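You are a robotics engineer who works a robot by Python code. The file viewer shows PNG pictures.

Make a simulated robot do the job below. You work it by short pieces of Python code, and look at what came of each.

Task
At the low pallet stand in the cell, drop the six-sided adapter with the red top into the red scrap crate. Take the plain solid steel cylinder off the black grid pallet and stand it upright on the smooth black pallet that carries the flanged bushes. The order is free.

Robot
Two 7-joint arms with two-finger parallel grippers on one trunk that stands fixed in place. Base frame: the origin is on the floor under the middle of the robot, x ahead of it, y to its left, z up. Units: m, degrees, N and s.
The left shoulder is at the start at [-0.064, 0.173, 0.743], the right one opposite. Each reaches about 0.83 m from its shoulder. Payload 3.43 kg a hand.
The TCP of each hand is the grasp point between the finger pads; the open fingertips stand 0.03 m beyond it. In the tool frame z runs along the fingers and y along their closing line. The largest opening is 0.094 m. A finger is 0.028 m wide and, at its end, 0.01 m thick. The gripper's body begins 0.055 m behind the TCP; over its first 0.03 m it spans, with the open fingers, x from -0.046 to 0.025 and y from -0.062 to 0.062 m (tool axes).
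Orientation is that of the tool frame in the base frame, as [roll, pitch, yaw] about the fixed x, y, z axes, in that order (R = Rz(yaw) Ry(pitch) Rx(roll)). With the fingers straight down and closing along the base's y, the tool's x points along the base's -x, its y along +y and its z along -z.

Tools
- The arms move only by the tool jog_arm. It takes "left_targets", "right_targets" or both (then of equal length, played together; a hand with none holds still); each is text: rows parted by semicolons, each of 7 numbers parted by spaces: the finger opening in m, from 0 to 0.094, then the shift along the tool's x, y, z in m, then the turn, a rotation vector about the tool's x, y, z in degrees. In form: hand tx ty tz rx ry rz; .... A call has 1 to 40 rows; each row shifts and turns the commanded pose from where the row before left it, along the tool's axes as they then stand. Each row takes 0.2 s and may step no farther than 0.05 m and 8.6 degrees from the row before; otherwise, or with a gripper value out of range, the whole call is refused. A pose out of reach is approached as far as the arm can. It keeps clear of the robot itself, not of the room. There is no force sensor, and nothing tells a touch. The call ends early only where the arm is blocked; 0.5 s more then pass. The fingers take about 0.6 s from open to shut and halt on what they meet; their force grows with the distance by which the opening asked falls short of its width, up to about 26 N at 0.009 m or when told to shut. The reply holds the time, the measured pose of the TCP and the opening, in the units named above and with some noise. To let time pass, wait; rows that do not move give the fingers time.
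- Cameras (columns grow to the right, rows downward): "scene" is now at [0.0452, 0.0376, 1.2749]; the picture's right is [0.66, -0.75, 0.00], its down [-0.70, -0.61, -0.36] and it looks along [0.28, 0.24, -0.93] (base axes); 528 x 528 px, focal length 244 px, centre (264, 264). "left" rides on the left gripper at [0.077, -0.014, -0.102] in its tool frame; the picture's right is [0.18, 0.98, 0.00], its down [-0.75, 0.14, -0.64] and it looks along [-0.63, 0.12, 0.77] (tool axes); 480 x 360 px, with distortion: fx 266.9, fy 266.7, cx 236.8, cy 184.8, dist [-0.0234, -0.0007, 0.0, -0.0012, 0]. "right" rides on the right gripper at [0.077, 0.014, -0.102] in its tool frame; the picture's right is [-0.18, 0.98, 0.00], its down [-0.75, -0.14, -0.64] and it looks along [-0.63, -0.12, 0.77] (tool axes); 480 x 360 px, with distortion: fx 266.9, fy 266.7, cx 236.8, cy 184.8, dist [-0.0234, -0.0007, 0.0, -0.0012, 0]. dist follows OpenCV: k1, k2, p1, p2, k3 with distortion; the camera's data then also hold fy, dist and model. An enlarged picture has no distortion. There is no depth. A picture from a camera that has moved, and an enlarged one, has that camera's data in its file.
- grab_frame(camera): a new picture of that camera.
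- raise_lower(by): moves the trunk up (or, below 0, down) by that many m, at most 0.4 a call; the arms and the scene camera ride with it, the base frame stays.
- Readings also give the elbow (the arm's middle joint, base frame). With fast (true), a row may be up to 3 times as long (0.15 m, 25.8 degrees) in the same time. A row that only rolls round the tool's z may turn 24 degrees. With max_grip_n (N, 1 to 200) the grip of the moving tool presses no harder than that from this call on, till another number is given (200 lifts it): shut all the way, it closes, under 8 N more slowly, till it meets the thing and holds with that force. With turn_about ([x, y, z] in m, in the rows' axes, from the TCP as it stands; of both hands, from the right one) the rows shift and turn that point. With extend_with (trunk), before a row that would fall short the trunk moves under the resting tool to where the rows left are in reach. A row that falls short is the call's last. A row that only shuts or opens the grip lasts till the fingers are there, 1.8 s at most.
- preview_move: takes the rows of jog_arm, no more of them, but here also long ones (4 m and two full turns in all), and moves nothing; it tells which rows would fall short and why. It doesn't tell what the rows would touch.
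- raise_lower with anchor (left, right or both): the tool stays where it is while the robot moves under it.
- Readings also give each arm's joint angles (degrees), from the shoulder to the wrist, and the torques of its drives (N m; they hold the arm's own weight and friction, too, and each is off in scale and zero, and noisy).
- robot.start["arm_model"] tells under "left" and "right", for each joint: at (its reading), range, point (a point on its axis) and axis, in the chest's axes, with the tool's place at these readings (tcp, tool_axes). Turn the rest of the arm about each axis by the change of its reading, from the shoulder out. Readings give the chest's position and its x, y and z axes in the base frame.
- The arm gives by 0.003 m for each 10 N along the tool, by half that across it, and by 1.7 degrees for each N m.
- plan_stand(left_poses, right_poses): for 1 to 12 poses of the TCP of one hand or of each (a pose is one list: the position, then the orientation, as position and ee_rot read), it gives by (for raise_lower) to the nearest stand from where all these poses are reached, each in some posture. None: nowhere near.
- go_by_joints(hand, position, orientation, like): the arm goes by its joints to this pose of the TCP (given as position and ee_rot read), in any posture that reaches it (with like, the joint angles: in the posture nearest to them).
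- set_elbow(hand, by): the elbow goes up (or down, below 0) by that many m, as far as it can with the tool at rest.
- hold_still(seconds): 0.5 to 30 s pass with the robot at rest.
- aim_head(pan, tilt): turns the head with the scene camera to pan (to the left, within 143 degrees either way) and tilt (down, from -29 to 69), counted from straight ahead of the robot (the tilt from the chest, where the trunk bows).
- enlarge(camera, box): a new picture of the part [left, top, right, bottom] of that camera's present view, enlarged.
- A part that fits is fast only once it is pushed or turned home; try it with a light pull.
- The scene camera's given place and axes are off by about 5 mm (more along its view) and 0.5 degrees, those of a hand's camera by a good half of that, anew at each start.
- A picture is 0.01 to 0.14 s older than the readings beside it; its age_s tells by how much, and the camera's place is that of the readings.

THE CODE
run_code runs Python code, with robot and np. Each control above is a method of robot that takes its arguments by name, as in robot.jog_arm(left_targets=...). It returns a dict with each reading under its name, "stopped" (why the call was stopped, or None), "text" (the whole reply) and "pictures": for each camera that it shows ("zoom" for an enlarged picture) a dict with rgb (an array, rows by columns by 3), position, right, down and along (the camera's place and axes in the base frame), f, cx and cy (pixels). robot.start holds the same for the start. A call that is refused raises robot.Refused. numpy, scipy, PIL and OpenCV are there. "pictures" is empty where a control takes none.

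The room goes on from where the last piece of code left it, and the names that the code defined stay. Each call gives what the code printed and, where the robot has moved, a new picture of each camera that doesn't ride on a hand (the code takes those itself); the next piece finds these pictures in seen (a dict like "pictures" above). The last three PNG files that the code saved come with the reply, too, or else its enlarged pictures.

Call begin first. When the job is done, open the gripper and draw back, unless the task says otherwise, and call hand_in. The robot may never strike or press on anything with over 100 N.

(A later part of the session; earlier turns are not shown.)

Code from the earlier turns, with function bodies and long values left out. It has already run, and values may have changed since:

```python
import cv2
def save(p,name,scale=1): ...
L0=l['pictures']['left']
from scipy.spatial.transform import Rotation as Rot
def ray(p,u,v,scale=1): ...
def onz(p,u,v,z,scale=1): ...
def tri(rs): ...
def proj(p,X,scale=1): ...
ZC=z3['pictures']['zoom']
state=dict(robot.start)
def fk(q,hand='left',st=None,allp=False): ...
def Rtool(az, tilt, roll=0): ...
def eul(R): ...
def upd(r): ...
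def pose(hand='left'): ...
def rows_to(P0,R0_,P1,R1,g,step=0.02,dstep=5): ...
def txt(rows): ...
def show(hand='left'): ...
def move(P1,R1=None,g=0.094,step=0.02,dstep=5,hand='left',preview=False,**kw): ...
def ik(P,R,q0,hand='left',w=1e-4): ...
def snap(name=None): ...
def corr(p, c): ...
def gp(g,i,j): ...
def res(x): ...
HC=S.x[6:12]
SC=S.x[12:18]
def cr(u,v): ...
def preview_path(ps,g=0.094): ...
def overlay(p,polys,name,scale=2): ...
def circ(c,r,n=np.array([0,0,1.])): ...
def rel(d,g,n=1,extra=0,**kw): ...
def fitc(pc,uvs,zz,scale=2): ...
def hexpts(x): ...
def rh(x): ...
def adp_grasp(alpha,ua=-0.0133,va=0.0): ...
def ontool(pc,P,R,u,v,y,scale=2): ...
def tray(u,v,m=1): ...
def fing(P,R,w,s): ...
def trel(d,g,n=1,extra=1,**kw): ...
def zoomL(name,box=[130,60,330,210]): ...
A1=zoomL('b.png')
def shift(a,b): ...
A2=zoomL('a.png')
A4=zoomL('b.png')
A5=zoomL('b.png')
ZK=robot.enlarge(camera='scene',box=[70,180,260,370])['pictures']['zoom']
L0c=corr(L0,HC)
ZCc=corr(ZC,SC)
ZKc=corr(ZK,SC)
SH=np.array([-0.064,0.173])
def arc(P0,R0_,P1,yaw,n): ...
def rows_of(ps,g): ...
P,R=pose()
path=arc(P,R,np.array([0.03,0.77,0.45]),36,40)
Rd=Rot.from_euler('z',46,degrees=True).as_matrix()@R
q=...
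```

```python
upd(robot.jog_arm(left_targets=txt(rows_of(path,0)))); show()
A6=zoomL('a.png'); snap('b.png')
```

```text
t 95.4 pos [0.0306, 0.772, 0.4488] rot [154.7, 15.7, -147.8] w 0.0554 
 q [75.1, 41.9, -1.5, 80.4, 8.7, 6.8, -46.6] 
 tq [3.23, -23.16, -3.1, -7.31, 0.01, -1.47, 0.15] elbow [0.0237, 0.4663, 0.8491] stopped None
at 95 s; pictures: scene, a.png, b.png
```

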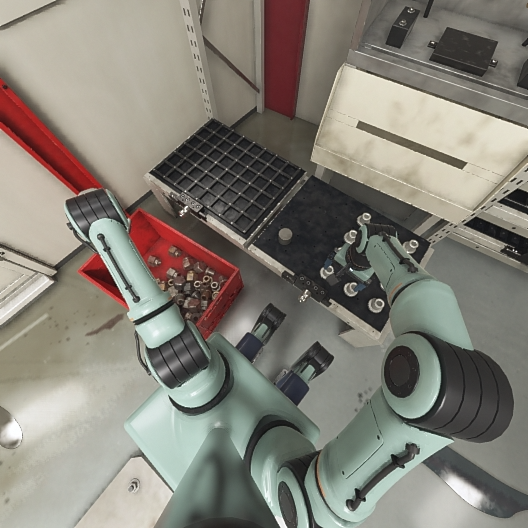

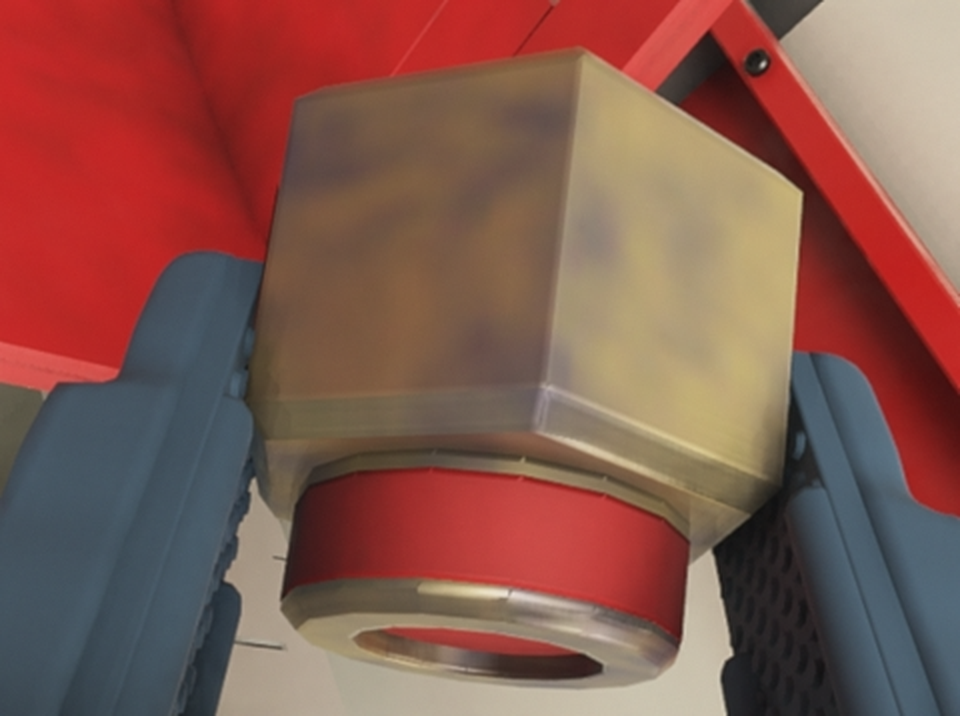

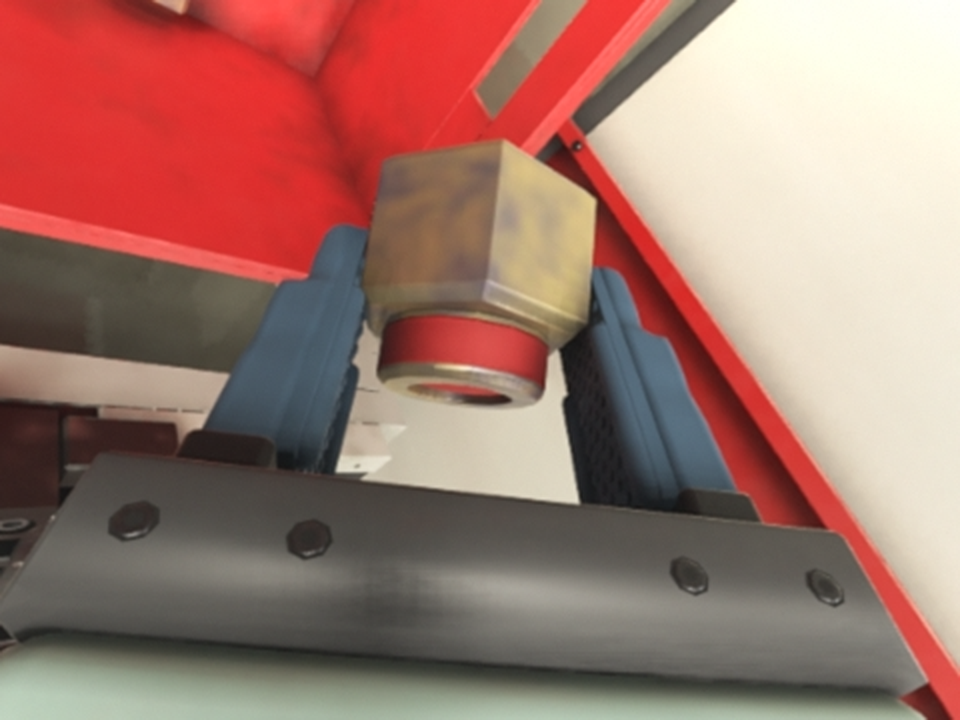

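```python
P,R=pose()
Rd=Rot.from_euler('z',8,degrees=True).as_matrix()@R
Pd=np.array([-0.09,0.787,0.24])
print(ik(Pd,Rd,state['left_joint angles']))
P1=np.array([-0.09,0.78,0.39])
preview_path([(P1,Rd),(Pd,Rd)],0.0)
move(P1,Rd,g=0.0,step=0.009)
if state['left_gripper_width']>0.05:
    move(Pd,Rd,g=0.0,step=0.009)
snap('b.png')
z=robot.enlarge(camera='scene',box=[70,180,260,370])['pictures']['zoom']; save(z,'a.png',2)
```

```text
(array([ 83.6568,  82.6636,   1.1964,  39.3715,   9.952 ,   8.4513,
       -47.2604]), np.float64(4.88304464450404e-06), np.float64(0.0024624222888162944))
7 every row is in reach
t 98.8 pos [-0.0875, 0.7786, 0.3896] rot [154.7, 15.7, -140.2] w 0.0554 
 q [90.7, 52.8, 7.7, 75.3, 6.8, 2.7, -50.0] 
 tq [5.65, -22.44, -1.78, -7.04, -0.11, -1.58, 0.07] elbow [-0.05, 0.4905, 0.8025] stopped None
t 103.1 pos [-0.0902, 0.7866, 0.2405] rot [154.6, 15.9, -139.8] w 0.0554 
 q [83.9, 82.9, 2.0, 38.9, 7.6, 8.5, -45.6] 
 tq [5.58, -23.34, -1.97, -7.08, -0.08, -1.57, 0.1] elbow [-0.0554, 0.4791, 0.6352] stopped None
at 103 s; pictures: scene, b.png, a.png
```

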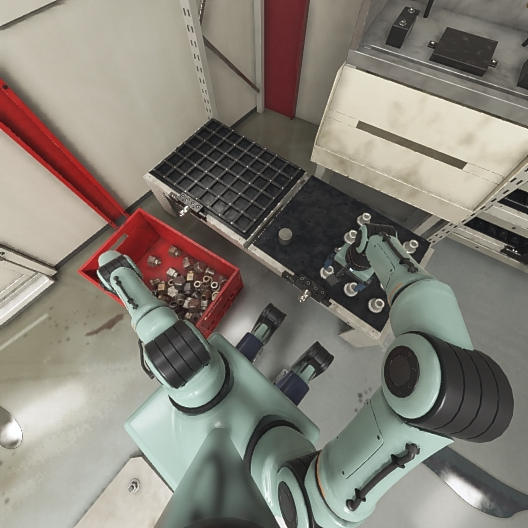

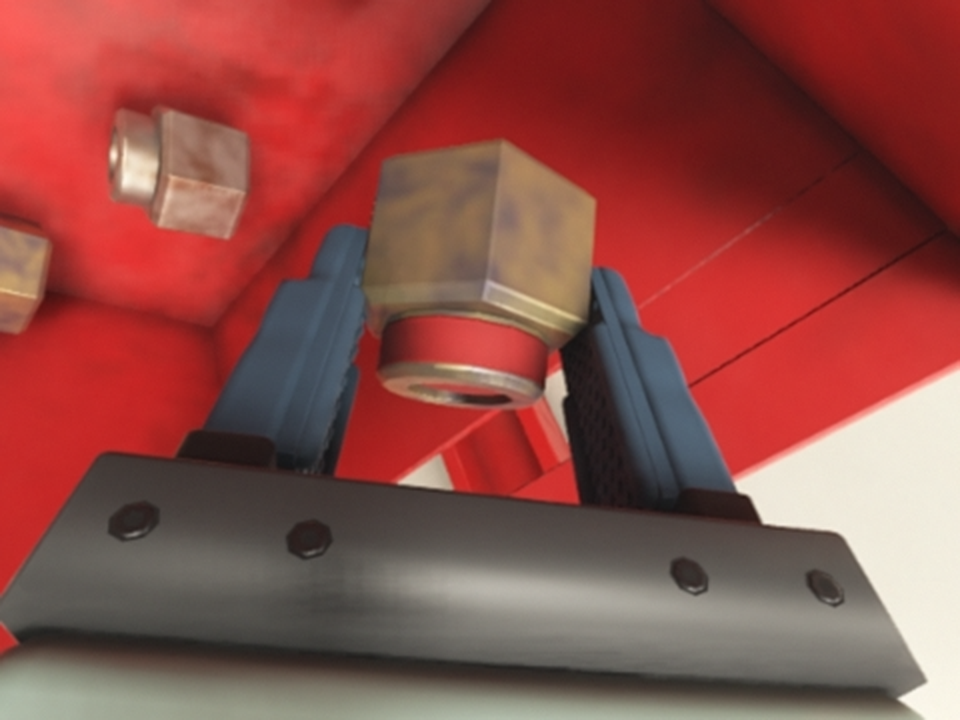

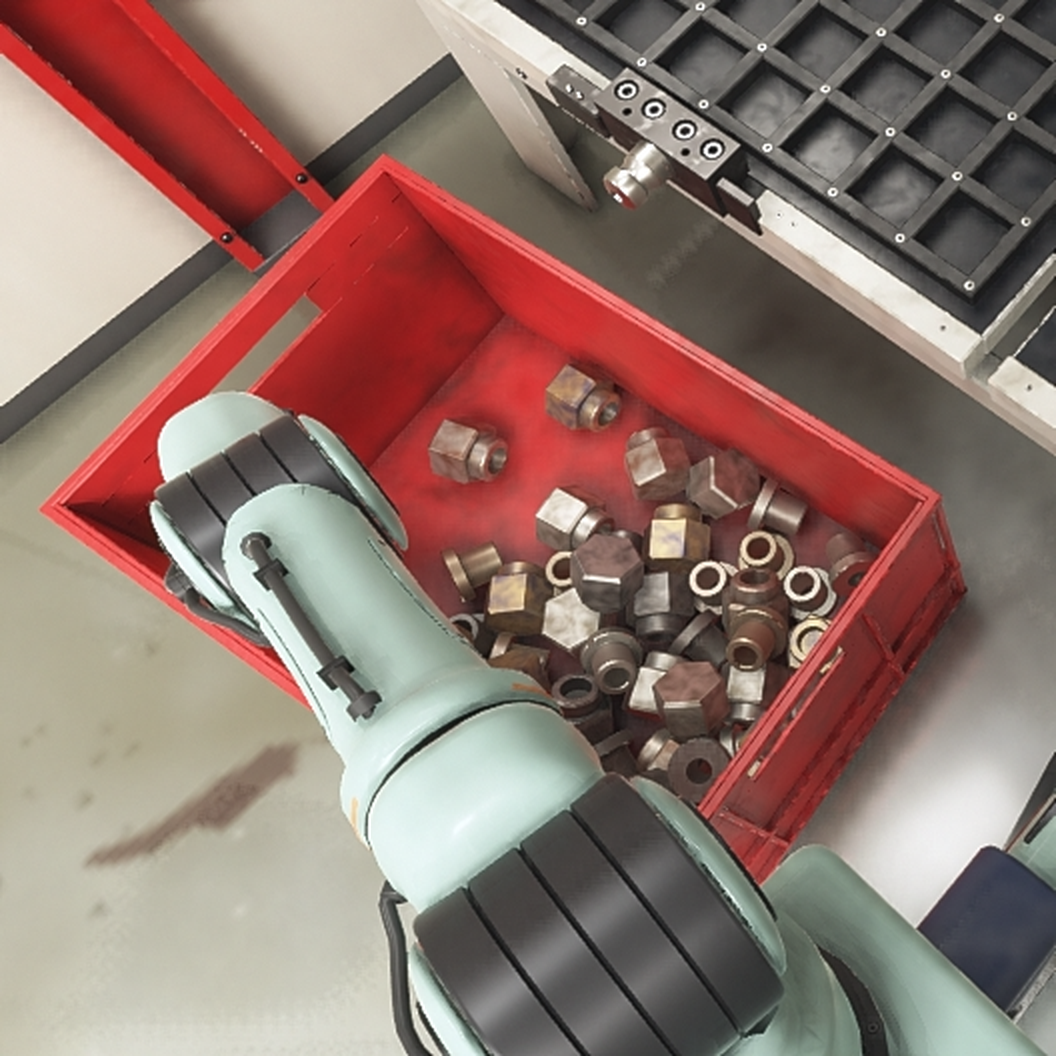

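```python
Kbefore=z
upd(robot.jog_arm(left_targets=txt([[0.085,0,0,0,0,0,0]]*5))); show()
upd(robot.hold_still(seconds=1.0))
P,R=pose()
move([-0.085,0.77,0.43],R,g=0.085,step=0.015)
Ph=np.array([0.20,0.45,0.60]); Rh=Rtool(20,0)
preview_path([(Ph,Rh)])
move([0.0,0.62,0.56],Rtool(40,10),step=0.025)
move(Ph,Rh,step=0.025); upd(robot.hold_still(seconds=1.0))
z=robot.enlarge(camera='scene',box=[70,180,260,370])['pictures']['zoom']; save(z,'a.png',2)
z=robot.enlarge(camera='scene',box=[250,170,440,360])['pictures']['zoom']; save(z,'b.png',2)
```

```text
t 105.2 pos [-0.0911, 0.7878, 0.2404] rot [154.6, 15.9, -139.8] w 0.0852 
 q [83.9, 83.4, 2.0, 37.9, 7.6, 9.0, -45.6] 
 tq [4.65, -18.35, -1.28, -4.48, -0.1, -0.7, 0.07] elbow [-0.0567, 0.4772, 0.6303] stopped None
t 109.2 pos [-0.0846, 0.7688, 0.4307] rot [154.7, 15.9, -139.8] w 0.0852 
 q [92.4, 45.8, 8.9, 82.3, 4.6, 2.8, -47.6] 
 tq [4.57, -17.65, -1.5, -4.61, -0.05, -0.52, 0.1] elbow [-0.0428, 0.4812, 0.8429] stopped None
10 every row is in reach
t 111.6 pos [0.0009, 0.6224, 0.5597] rot [179.6, 10.1, -140.1] w 0.0941 
 q [115.0, 18.6, 35.9, 106.8, 15.1, 29.9, -57.8] 
 tq [3.26, -11.13, -0.37, -4.24, 0.15, -0.05, 0.07] elbow [-0.0467, 0.3935, 0.9824] stopped None
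t 114.3 pos [0.1977, 0.4485, 0.6009] rot [-179.5, -0.1, -159.9] w 0.0941 
 q [84.6, 2.2, 43.2, 116.7, -9.9, 38.5, -17.6] 
 tq [-0.58, -9.83, 0.35, -3.89, -0.07, -0.11, 0.11] elbow [0.0325, 0.3177, 1.0148] stopped None
at 115 s; pictures: scene, a.png, b.png
```

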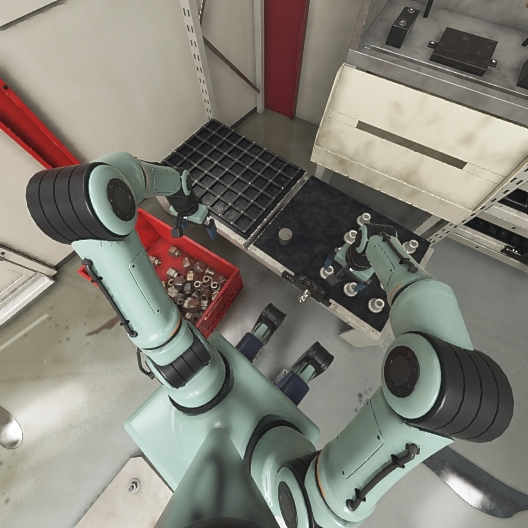

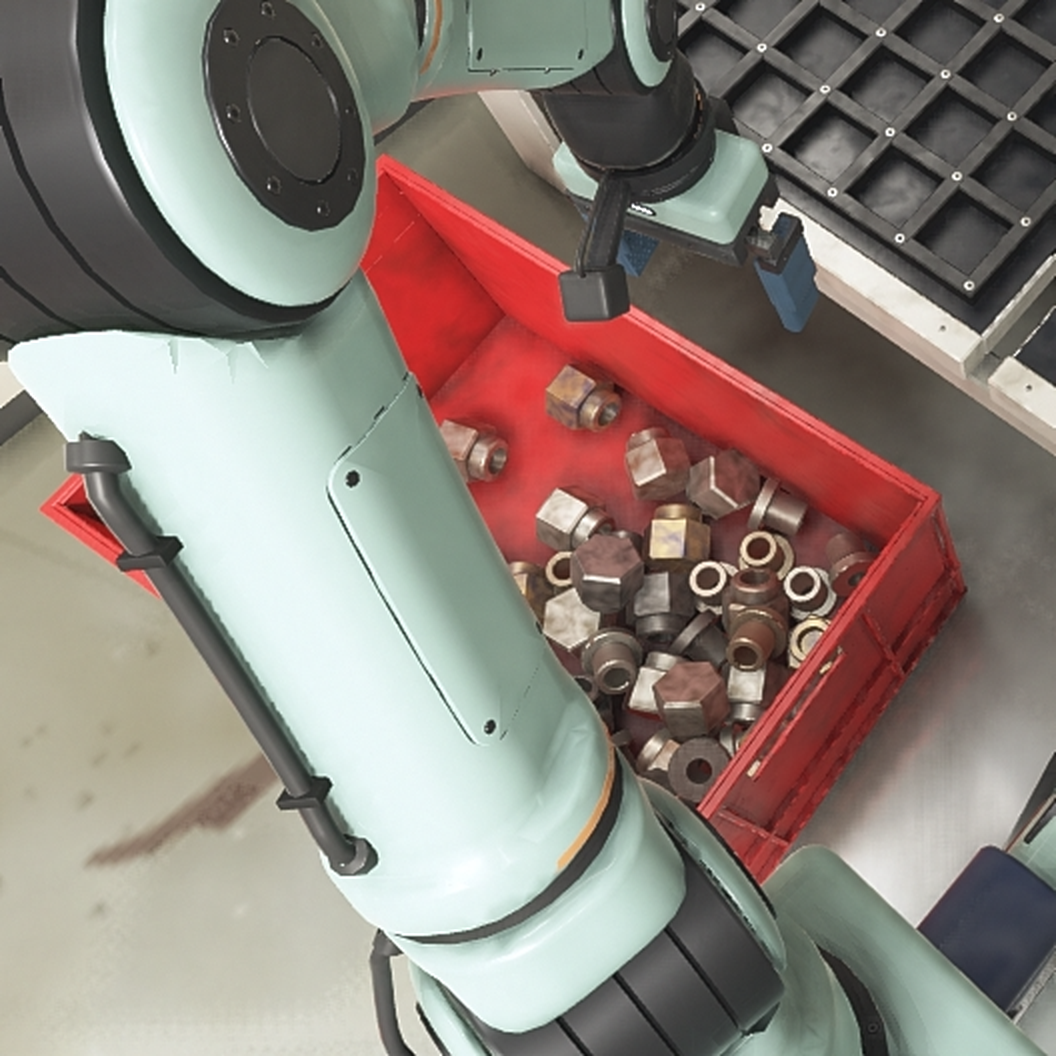

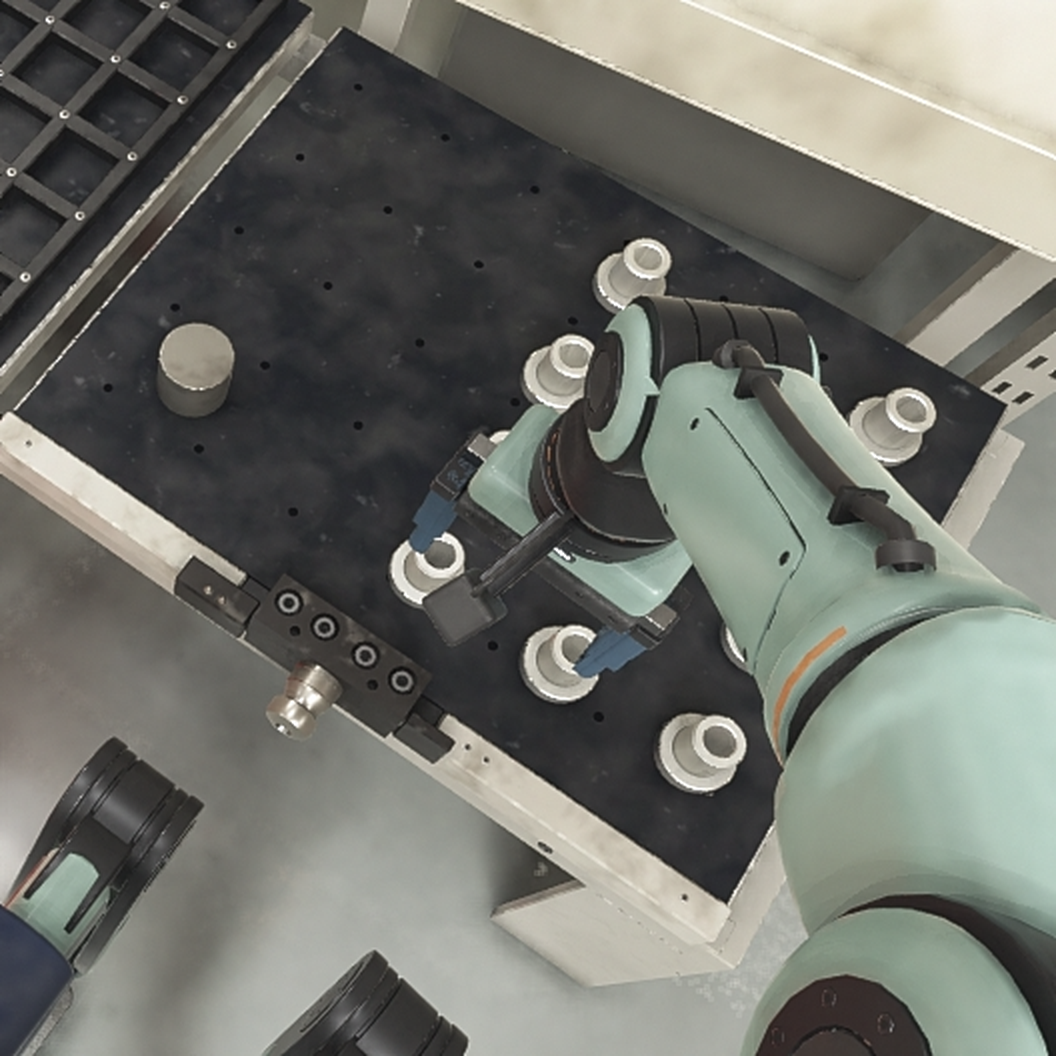

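```python
Pe=np.array([0.38,0.43,0.60]); Re=Rtool(35,5)
preview_path([(Pe,Re)])
move(Pe,Re,step=0.02); upd(robot.hold_still(seconds=1.0))
z=robot.enlarge(camera='scene',box=[70,180,260,370])['pictures']['zoom']; save(z,'a.png',2)
r=robot.grab_frame(camera='right'); save(r['pictures']['right'],'b.png',2)
```

```text
4 every row is in reach
t 117.8 pos [0.3809, 0.4338, 0.5989] rot [-180.0, 4.9, -144.9] w 0.0941 
 q [52.6, 24.6, 39.9, 86.1, -38.1, 54.0, 30.8] 
 tq [-1.99, -15.92, 2.87, -4.4, -0.1, -0.21, 0.16] elbow [0.1036, 0.3749, 0.9336] stopped None
at 119 s; pictures: scene, a.png, b.png
```

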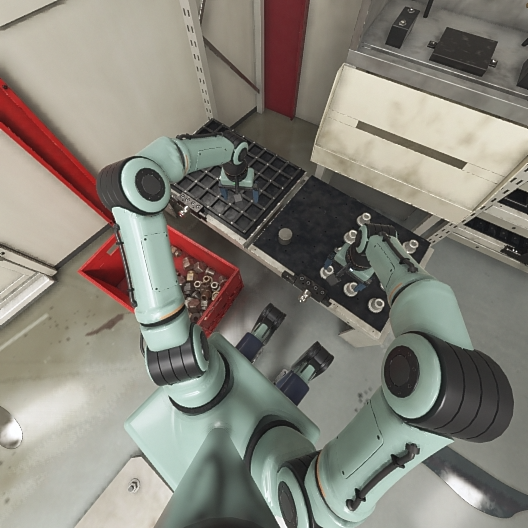

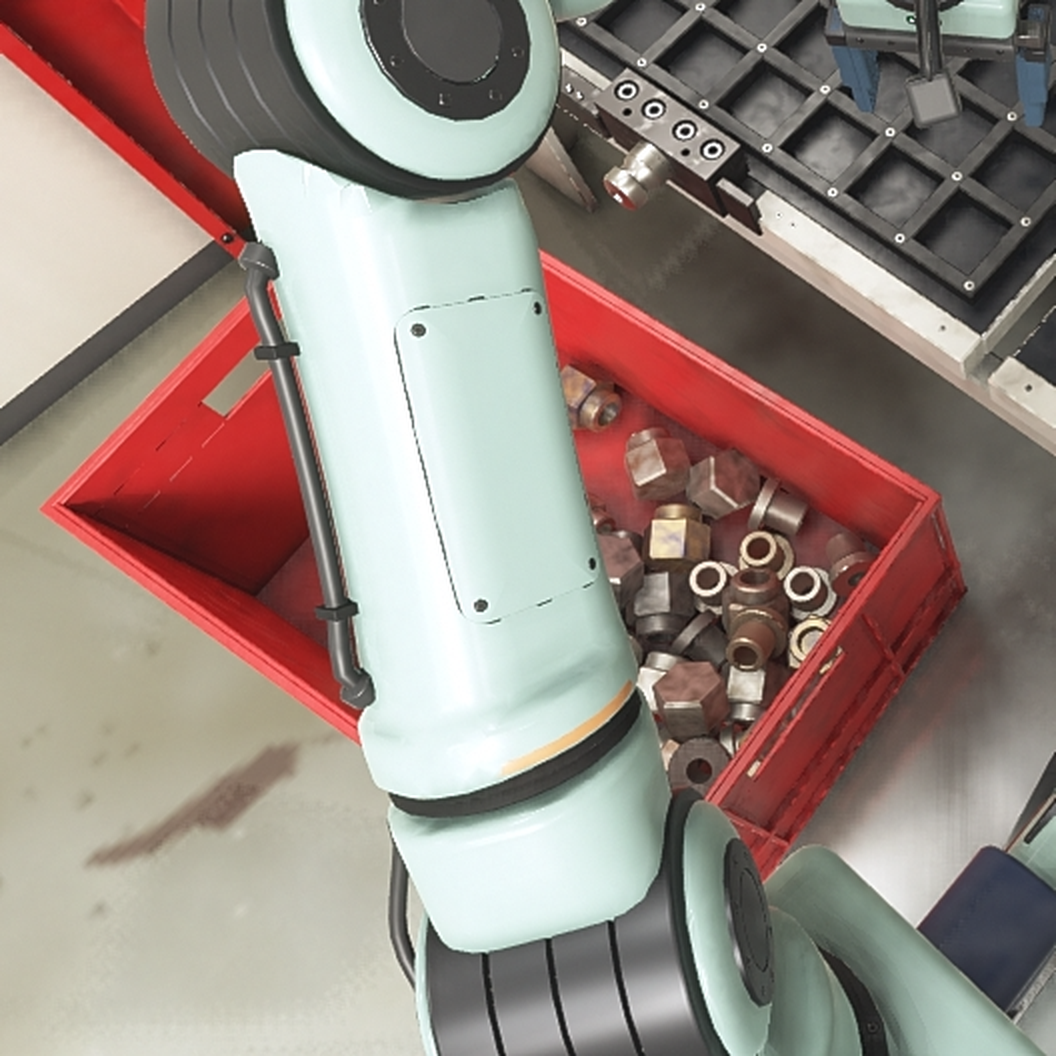

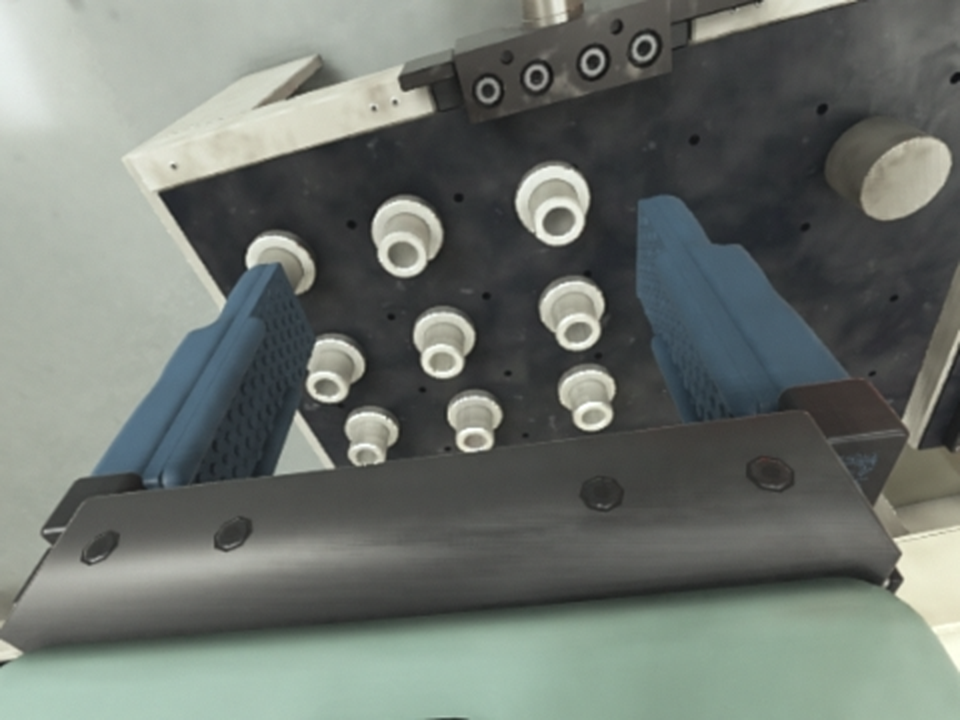

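```python
Pe=np.array([0.03,0.57,0.56]); Re=Rtool(90,5)
preview_path([(Pe,Re)])
move(Pe,Re,step=0.02); upd(robot.hold_still(seconds=1.0))
p=snap('a.png')
uv=proj(corr(p,HC),[-0.1,0.8,0.03]); print(uv)
z=robot.enlarge(camera='left',box=[int(uv[0])-80,max(0,int(uv[1])-60),int(uv[0])+80,max(0,int(uv[1])-60)+120])['pictures']['zoom']; save(z,'b.png',2)
```

```text
8 every row is in reach
t 123.1 pos [0.03, 0.568, 0.5628] rot [-179.7, 5.0, -90.2] w 0.0941 
 q [103.1, 9.9, 29.8, 116.3, 5.7, 27.4, 8.5] 
 tq [1.87, -10.47, -1.18, -3.66, 0.03, -0.13, 0.11] elbow [-0.0022, 0.3644, 0.9966] stopped None
[275.3782 106.9275]
at 124 s; pictures: scene, a.png, b.png
```

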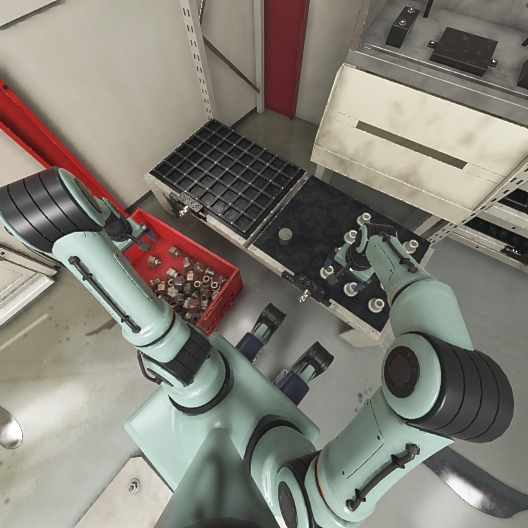

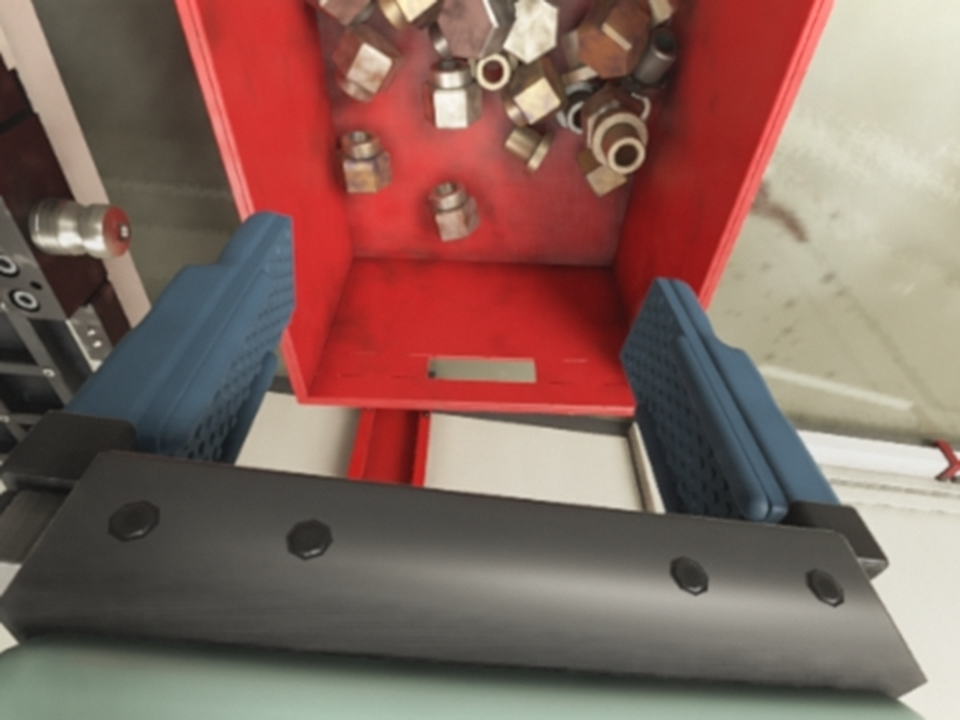

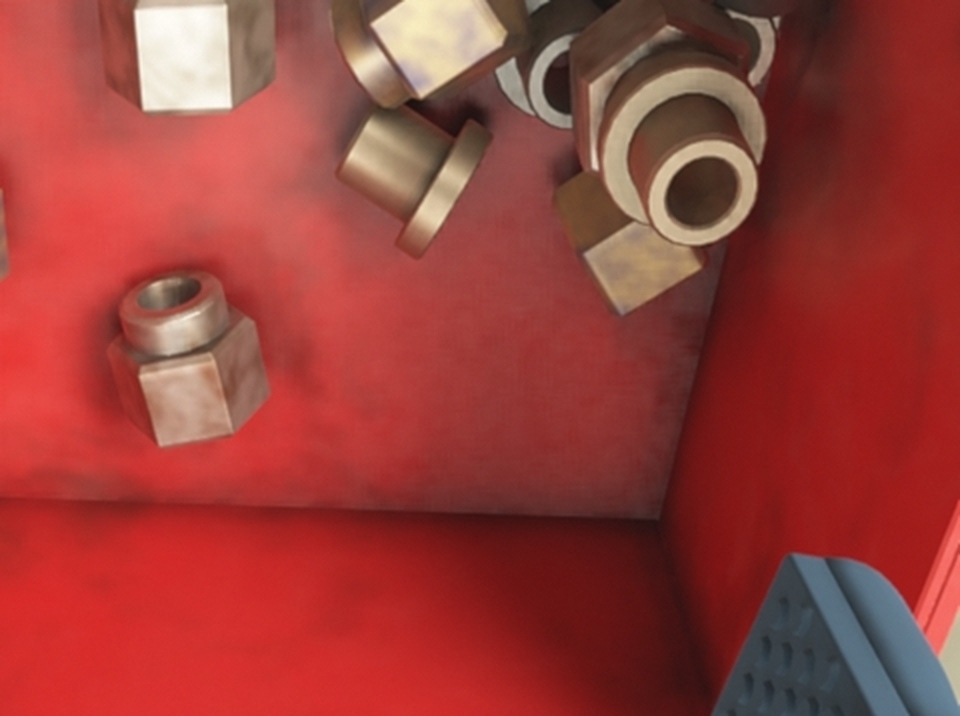

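```python
T=onz(corr(p,HC),604,172,0.04,2); print(T)
Pe=np.array([-0.02,0.76,0.40]); Re=Rot.from_euler('x',22,degrees=True).as_matrix()@Rtool(175,-5); print(Re[:,2],Pe+Re@[0.077,-0.014,-0.102])
preview_path([(Pe,Re)])
move(Pe,Re,step=0.015); upd(robot.hold_still(seconds=0.7))
p2=snap('a.png')
uv=proj(corr(p2,HC),T); print(uv)
z=robot.enlarge(camera='left',box=[int(uv[0])-80,max(0,int(uv[1])-60),int(uv[0])+80,max(0,int(uv[1])-60)+120])['pictures']['zoom']; save(z,'b.png',2)
```

```text
[-0.1438  0.7298  0.04  ]
[ 0.0868  0.3661 -0.9265] [0.0488 0.7269 0.5034]
6 every row is in reach
t 128.1 pos [-0.0232, 0.7587, 0.3991] rot [-158.4, -2.5, -6.1] w 0.0941 
 q [88.6, 49.7, 9.0, 75.6, 33.0, 14.3, 59.1] 
 tq [3.46, -17.57, -1.42, -4.34, 0.17, -0.46, 0.18] elbow [-0.034, 0.4886, 0.8175] stopped None
[315.4457 139.974 ]
at 129 s; pictures: scene, a.png, b.png
```

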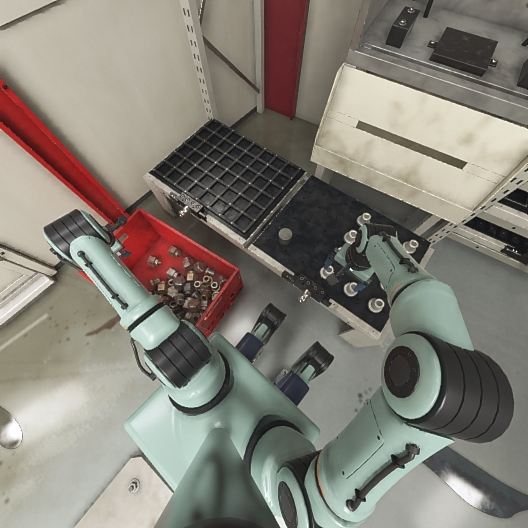

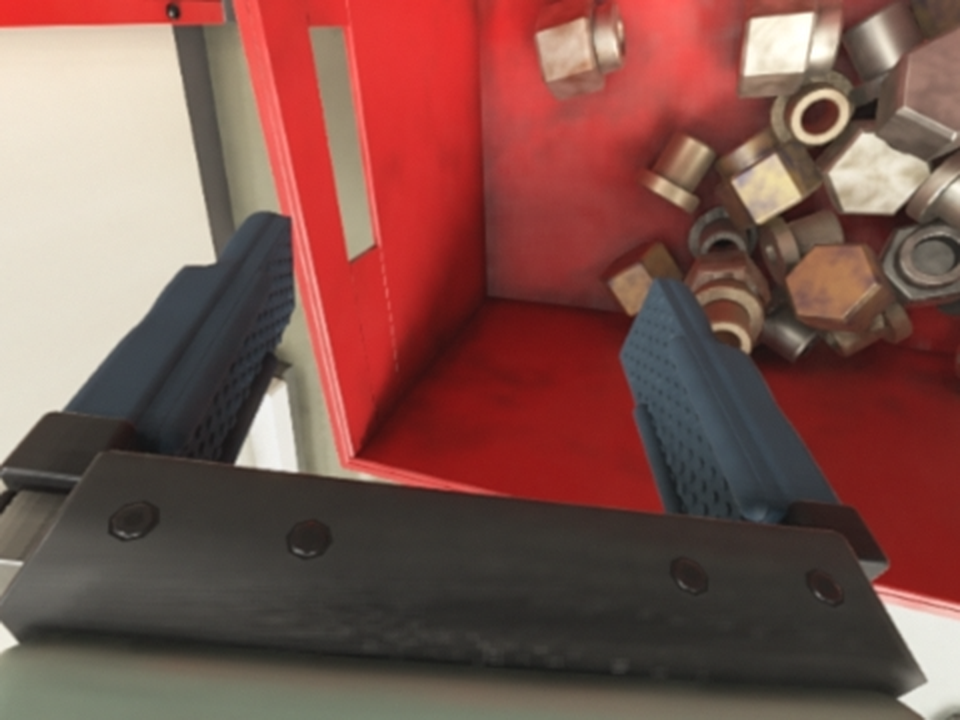

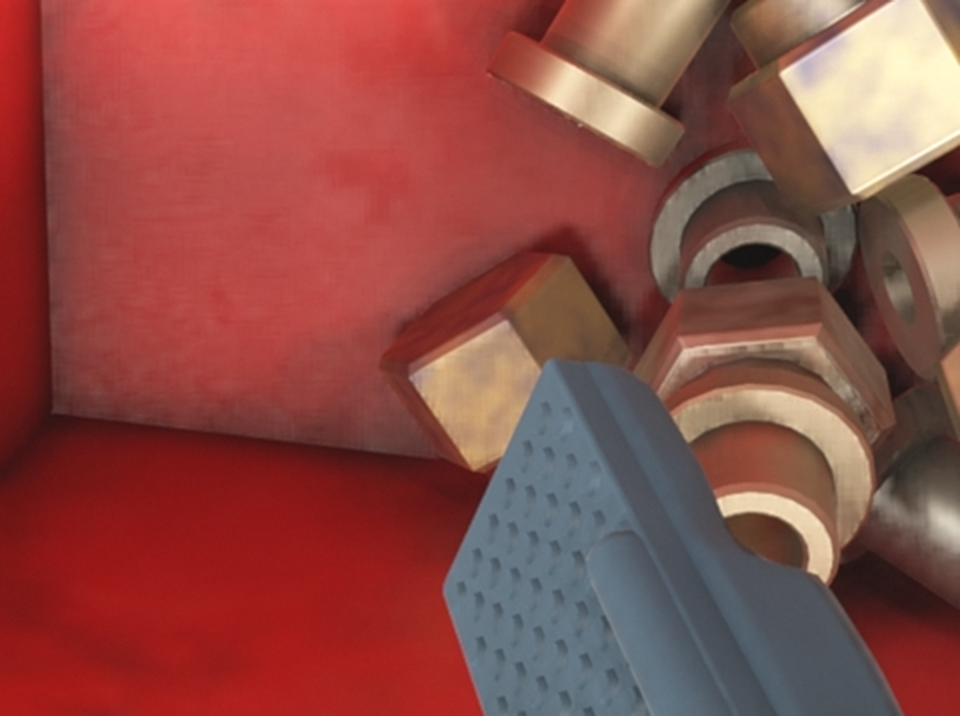

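```python
P,R=pose()
Pe2=P+np.array([-0.07,0.0,0.01]); Re2=Rot.from_euler('x',-6,degrees=True).as_matrix()@R
preview_path([(Pe2,Re2)])
move(Pe2,Re2,step=0.012); upd(robot.hold_still(seconds=0.7))
p2=snap('a.png')
uv=proj(corr(p2,HC),T); print(uv)
z=robot.enlarge(camera='left',box=[int(uv[0])-60,max(0,int(uv[1])-45),int(uv[0])+60,max(0,int(uv[1])-45)+90])['pictures']['zoom']; save(z,'b.png',2)
move([0.0,0.62,0.54],Rtool(90,10),step=0.02)
move([0.06,0.53,0.58],Rtool(20,0),step=0.02); upd(robot.hold_still(seconds=1.0))
```

```text
2 every row is in reach
t 130.4 pos [-0.0926, 0.7594, 0.4084] rot [-164.1, -3.4, -6.0] w 0.0941 
 q [96.4, 52.5, 9.7, 69.2, 28.3, 26.6, 58.3] 
 tq [5.1, -18.47, -1.38, -4.27, 0.12, -0.26, 0.1] elbow [-0.0742, 0.4902, 0.8109] stopped None
[305.9519  94.365 ]
t 135.3 pos [0.0016, 0.6198, 0.5403] rot [179.7, 9.8, -89.8] w 0.0941 
 q [99.8, 17.8, 23.2, 109.2, 3.0, 22.4, 7.0] 
 tq [2.72, -13.08, -0.84, -3.73, 0.06, -0.32, 0.1] elbow [-0.0146, 0.398, 0.9738] stopped None
t 138.8 pos [0.0602, 0.5312, 0.5825] rot [179.9, 0.0, -160.2] w 0.0941 
 q [110.4, 6.0, 42.4, 118.1, 3.7, 34.0, -54.3] 
 tq [1.75, -8.97, -0.66, -3.63, 0.08, -0.11, 0.09] elbow [0.0064, 0.3431, 1.0139] stopped None
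at 140 s; pictures: scene, a.png, b.png
```

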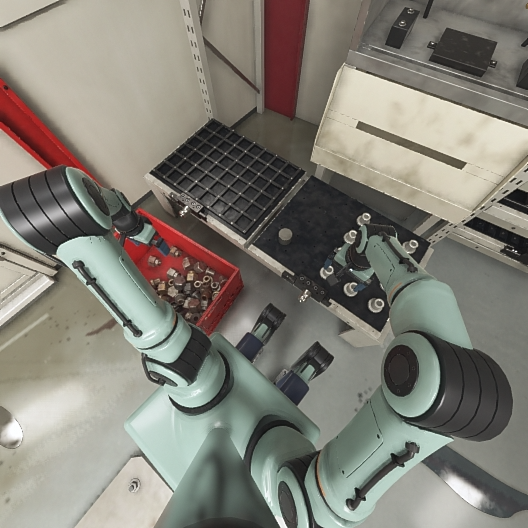

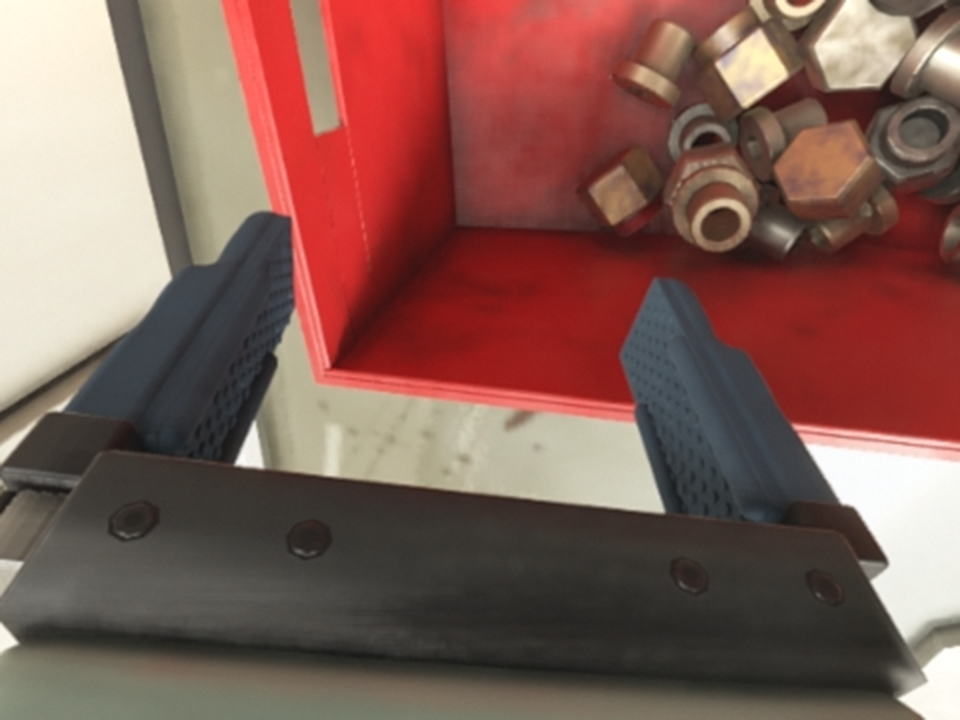

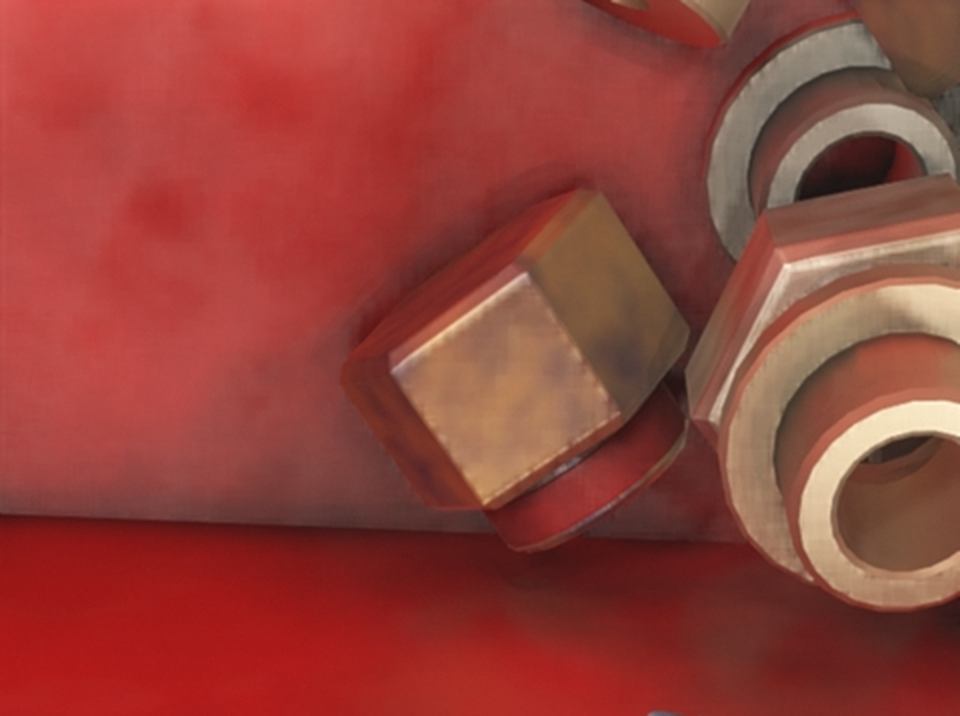

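Request:
hand_in()

```text
Handed in.
```

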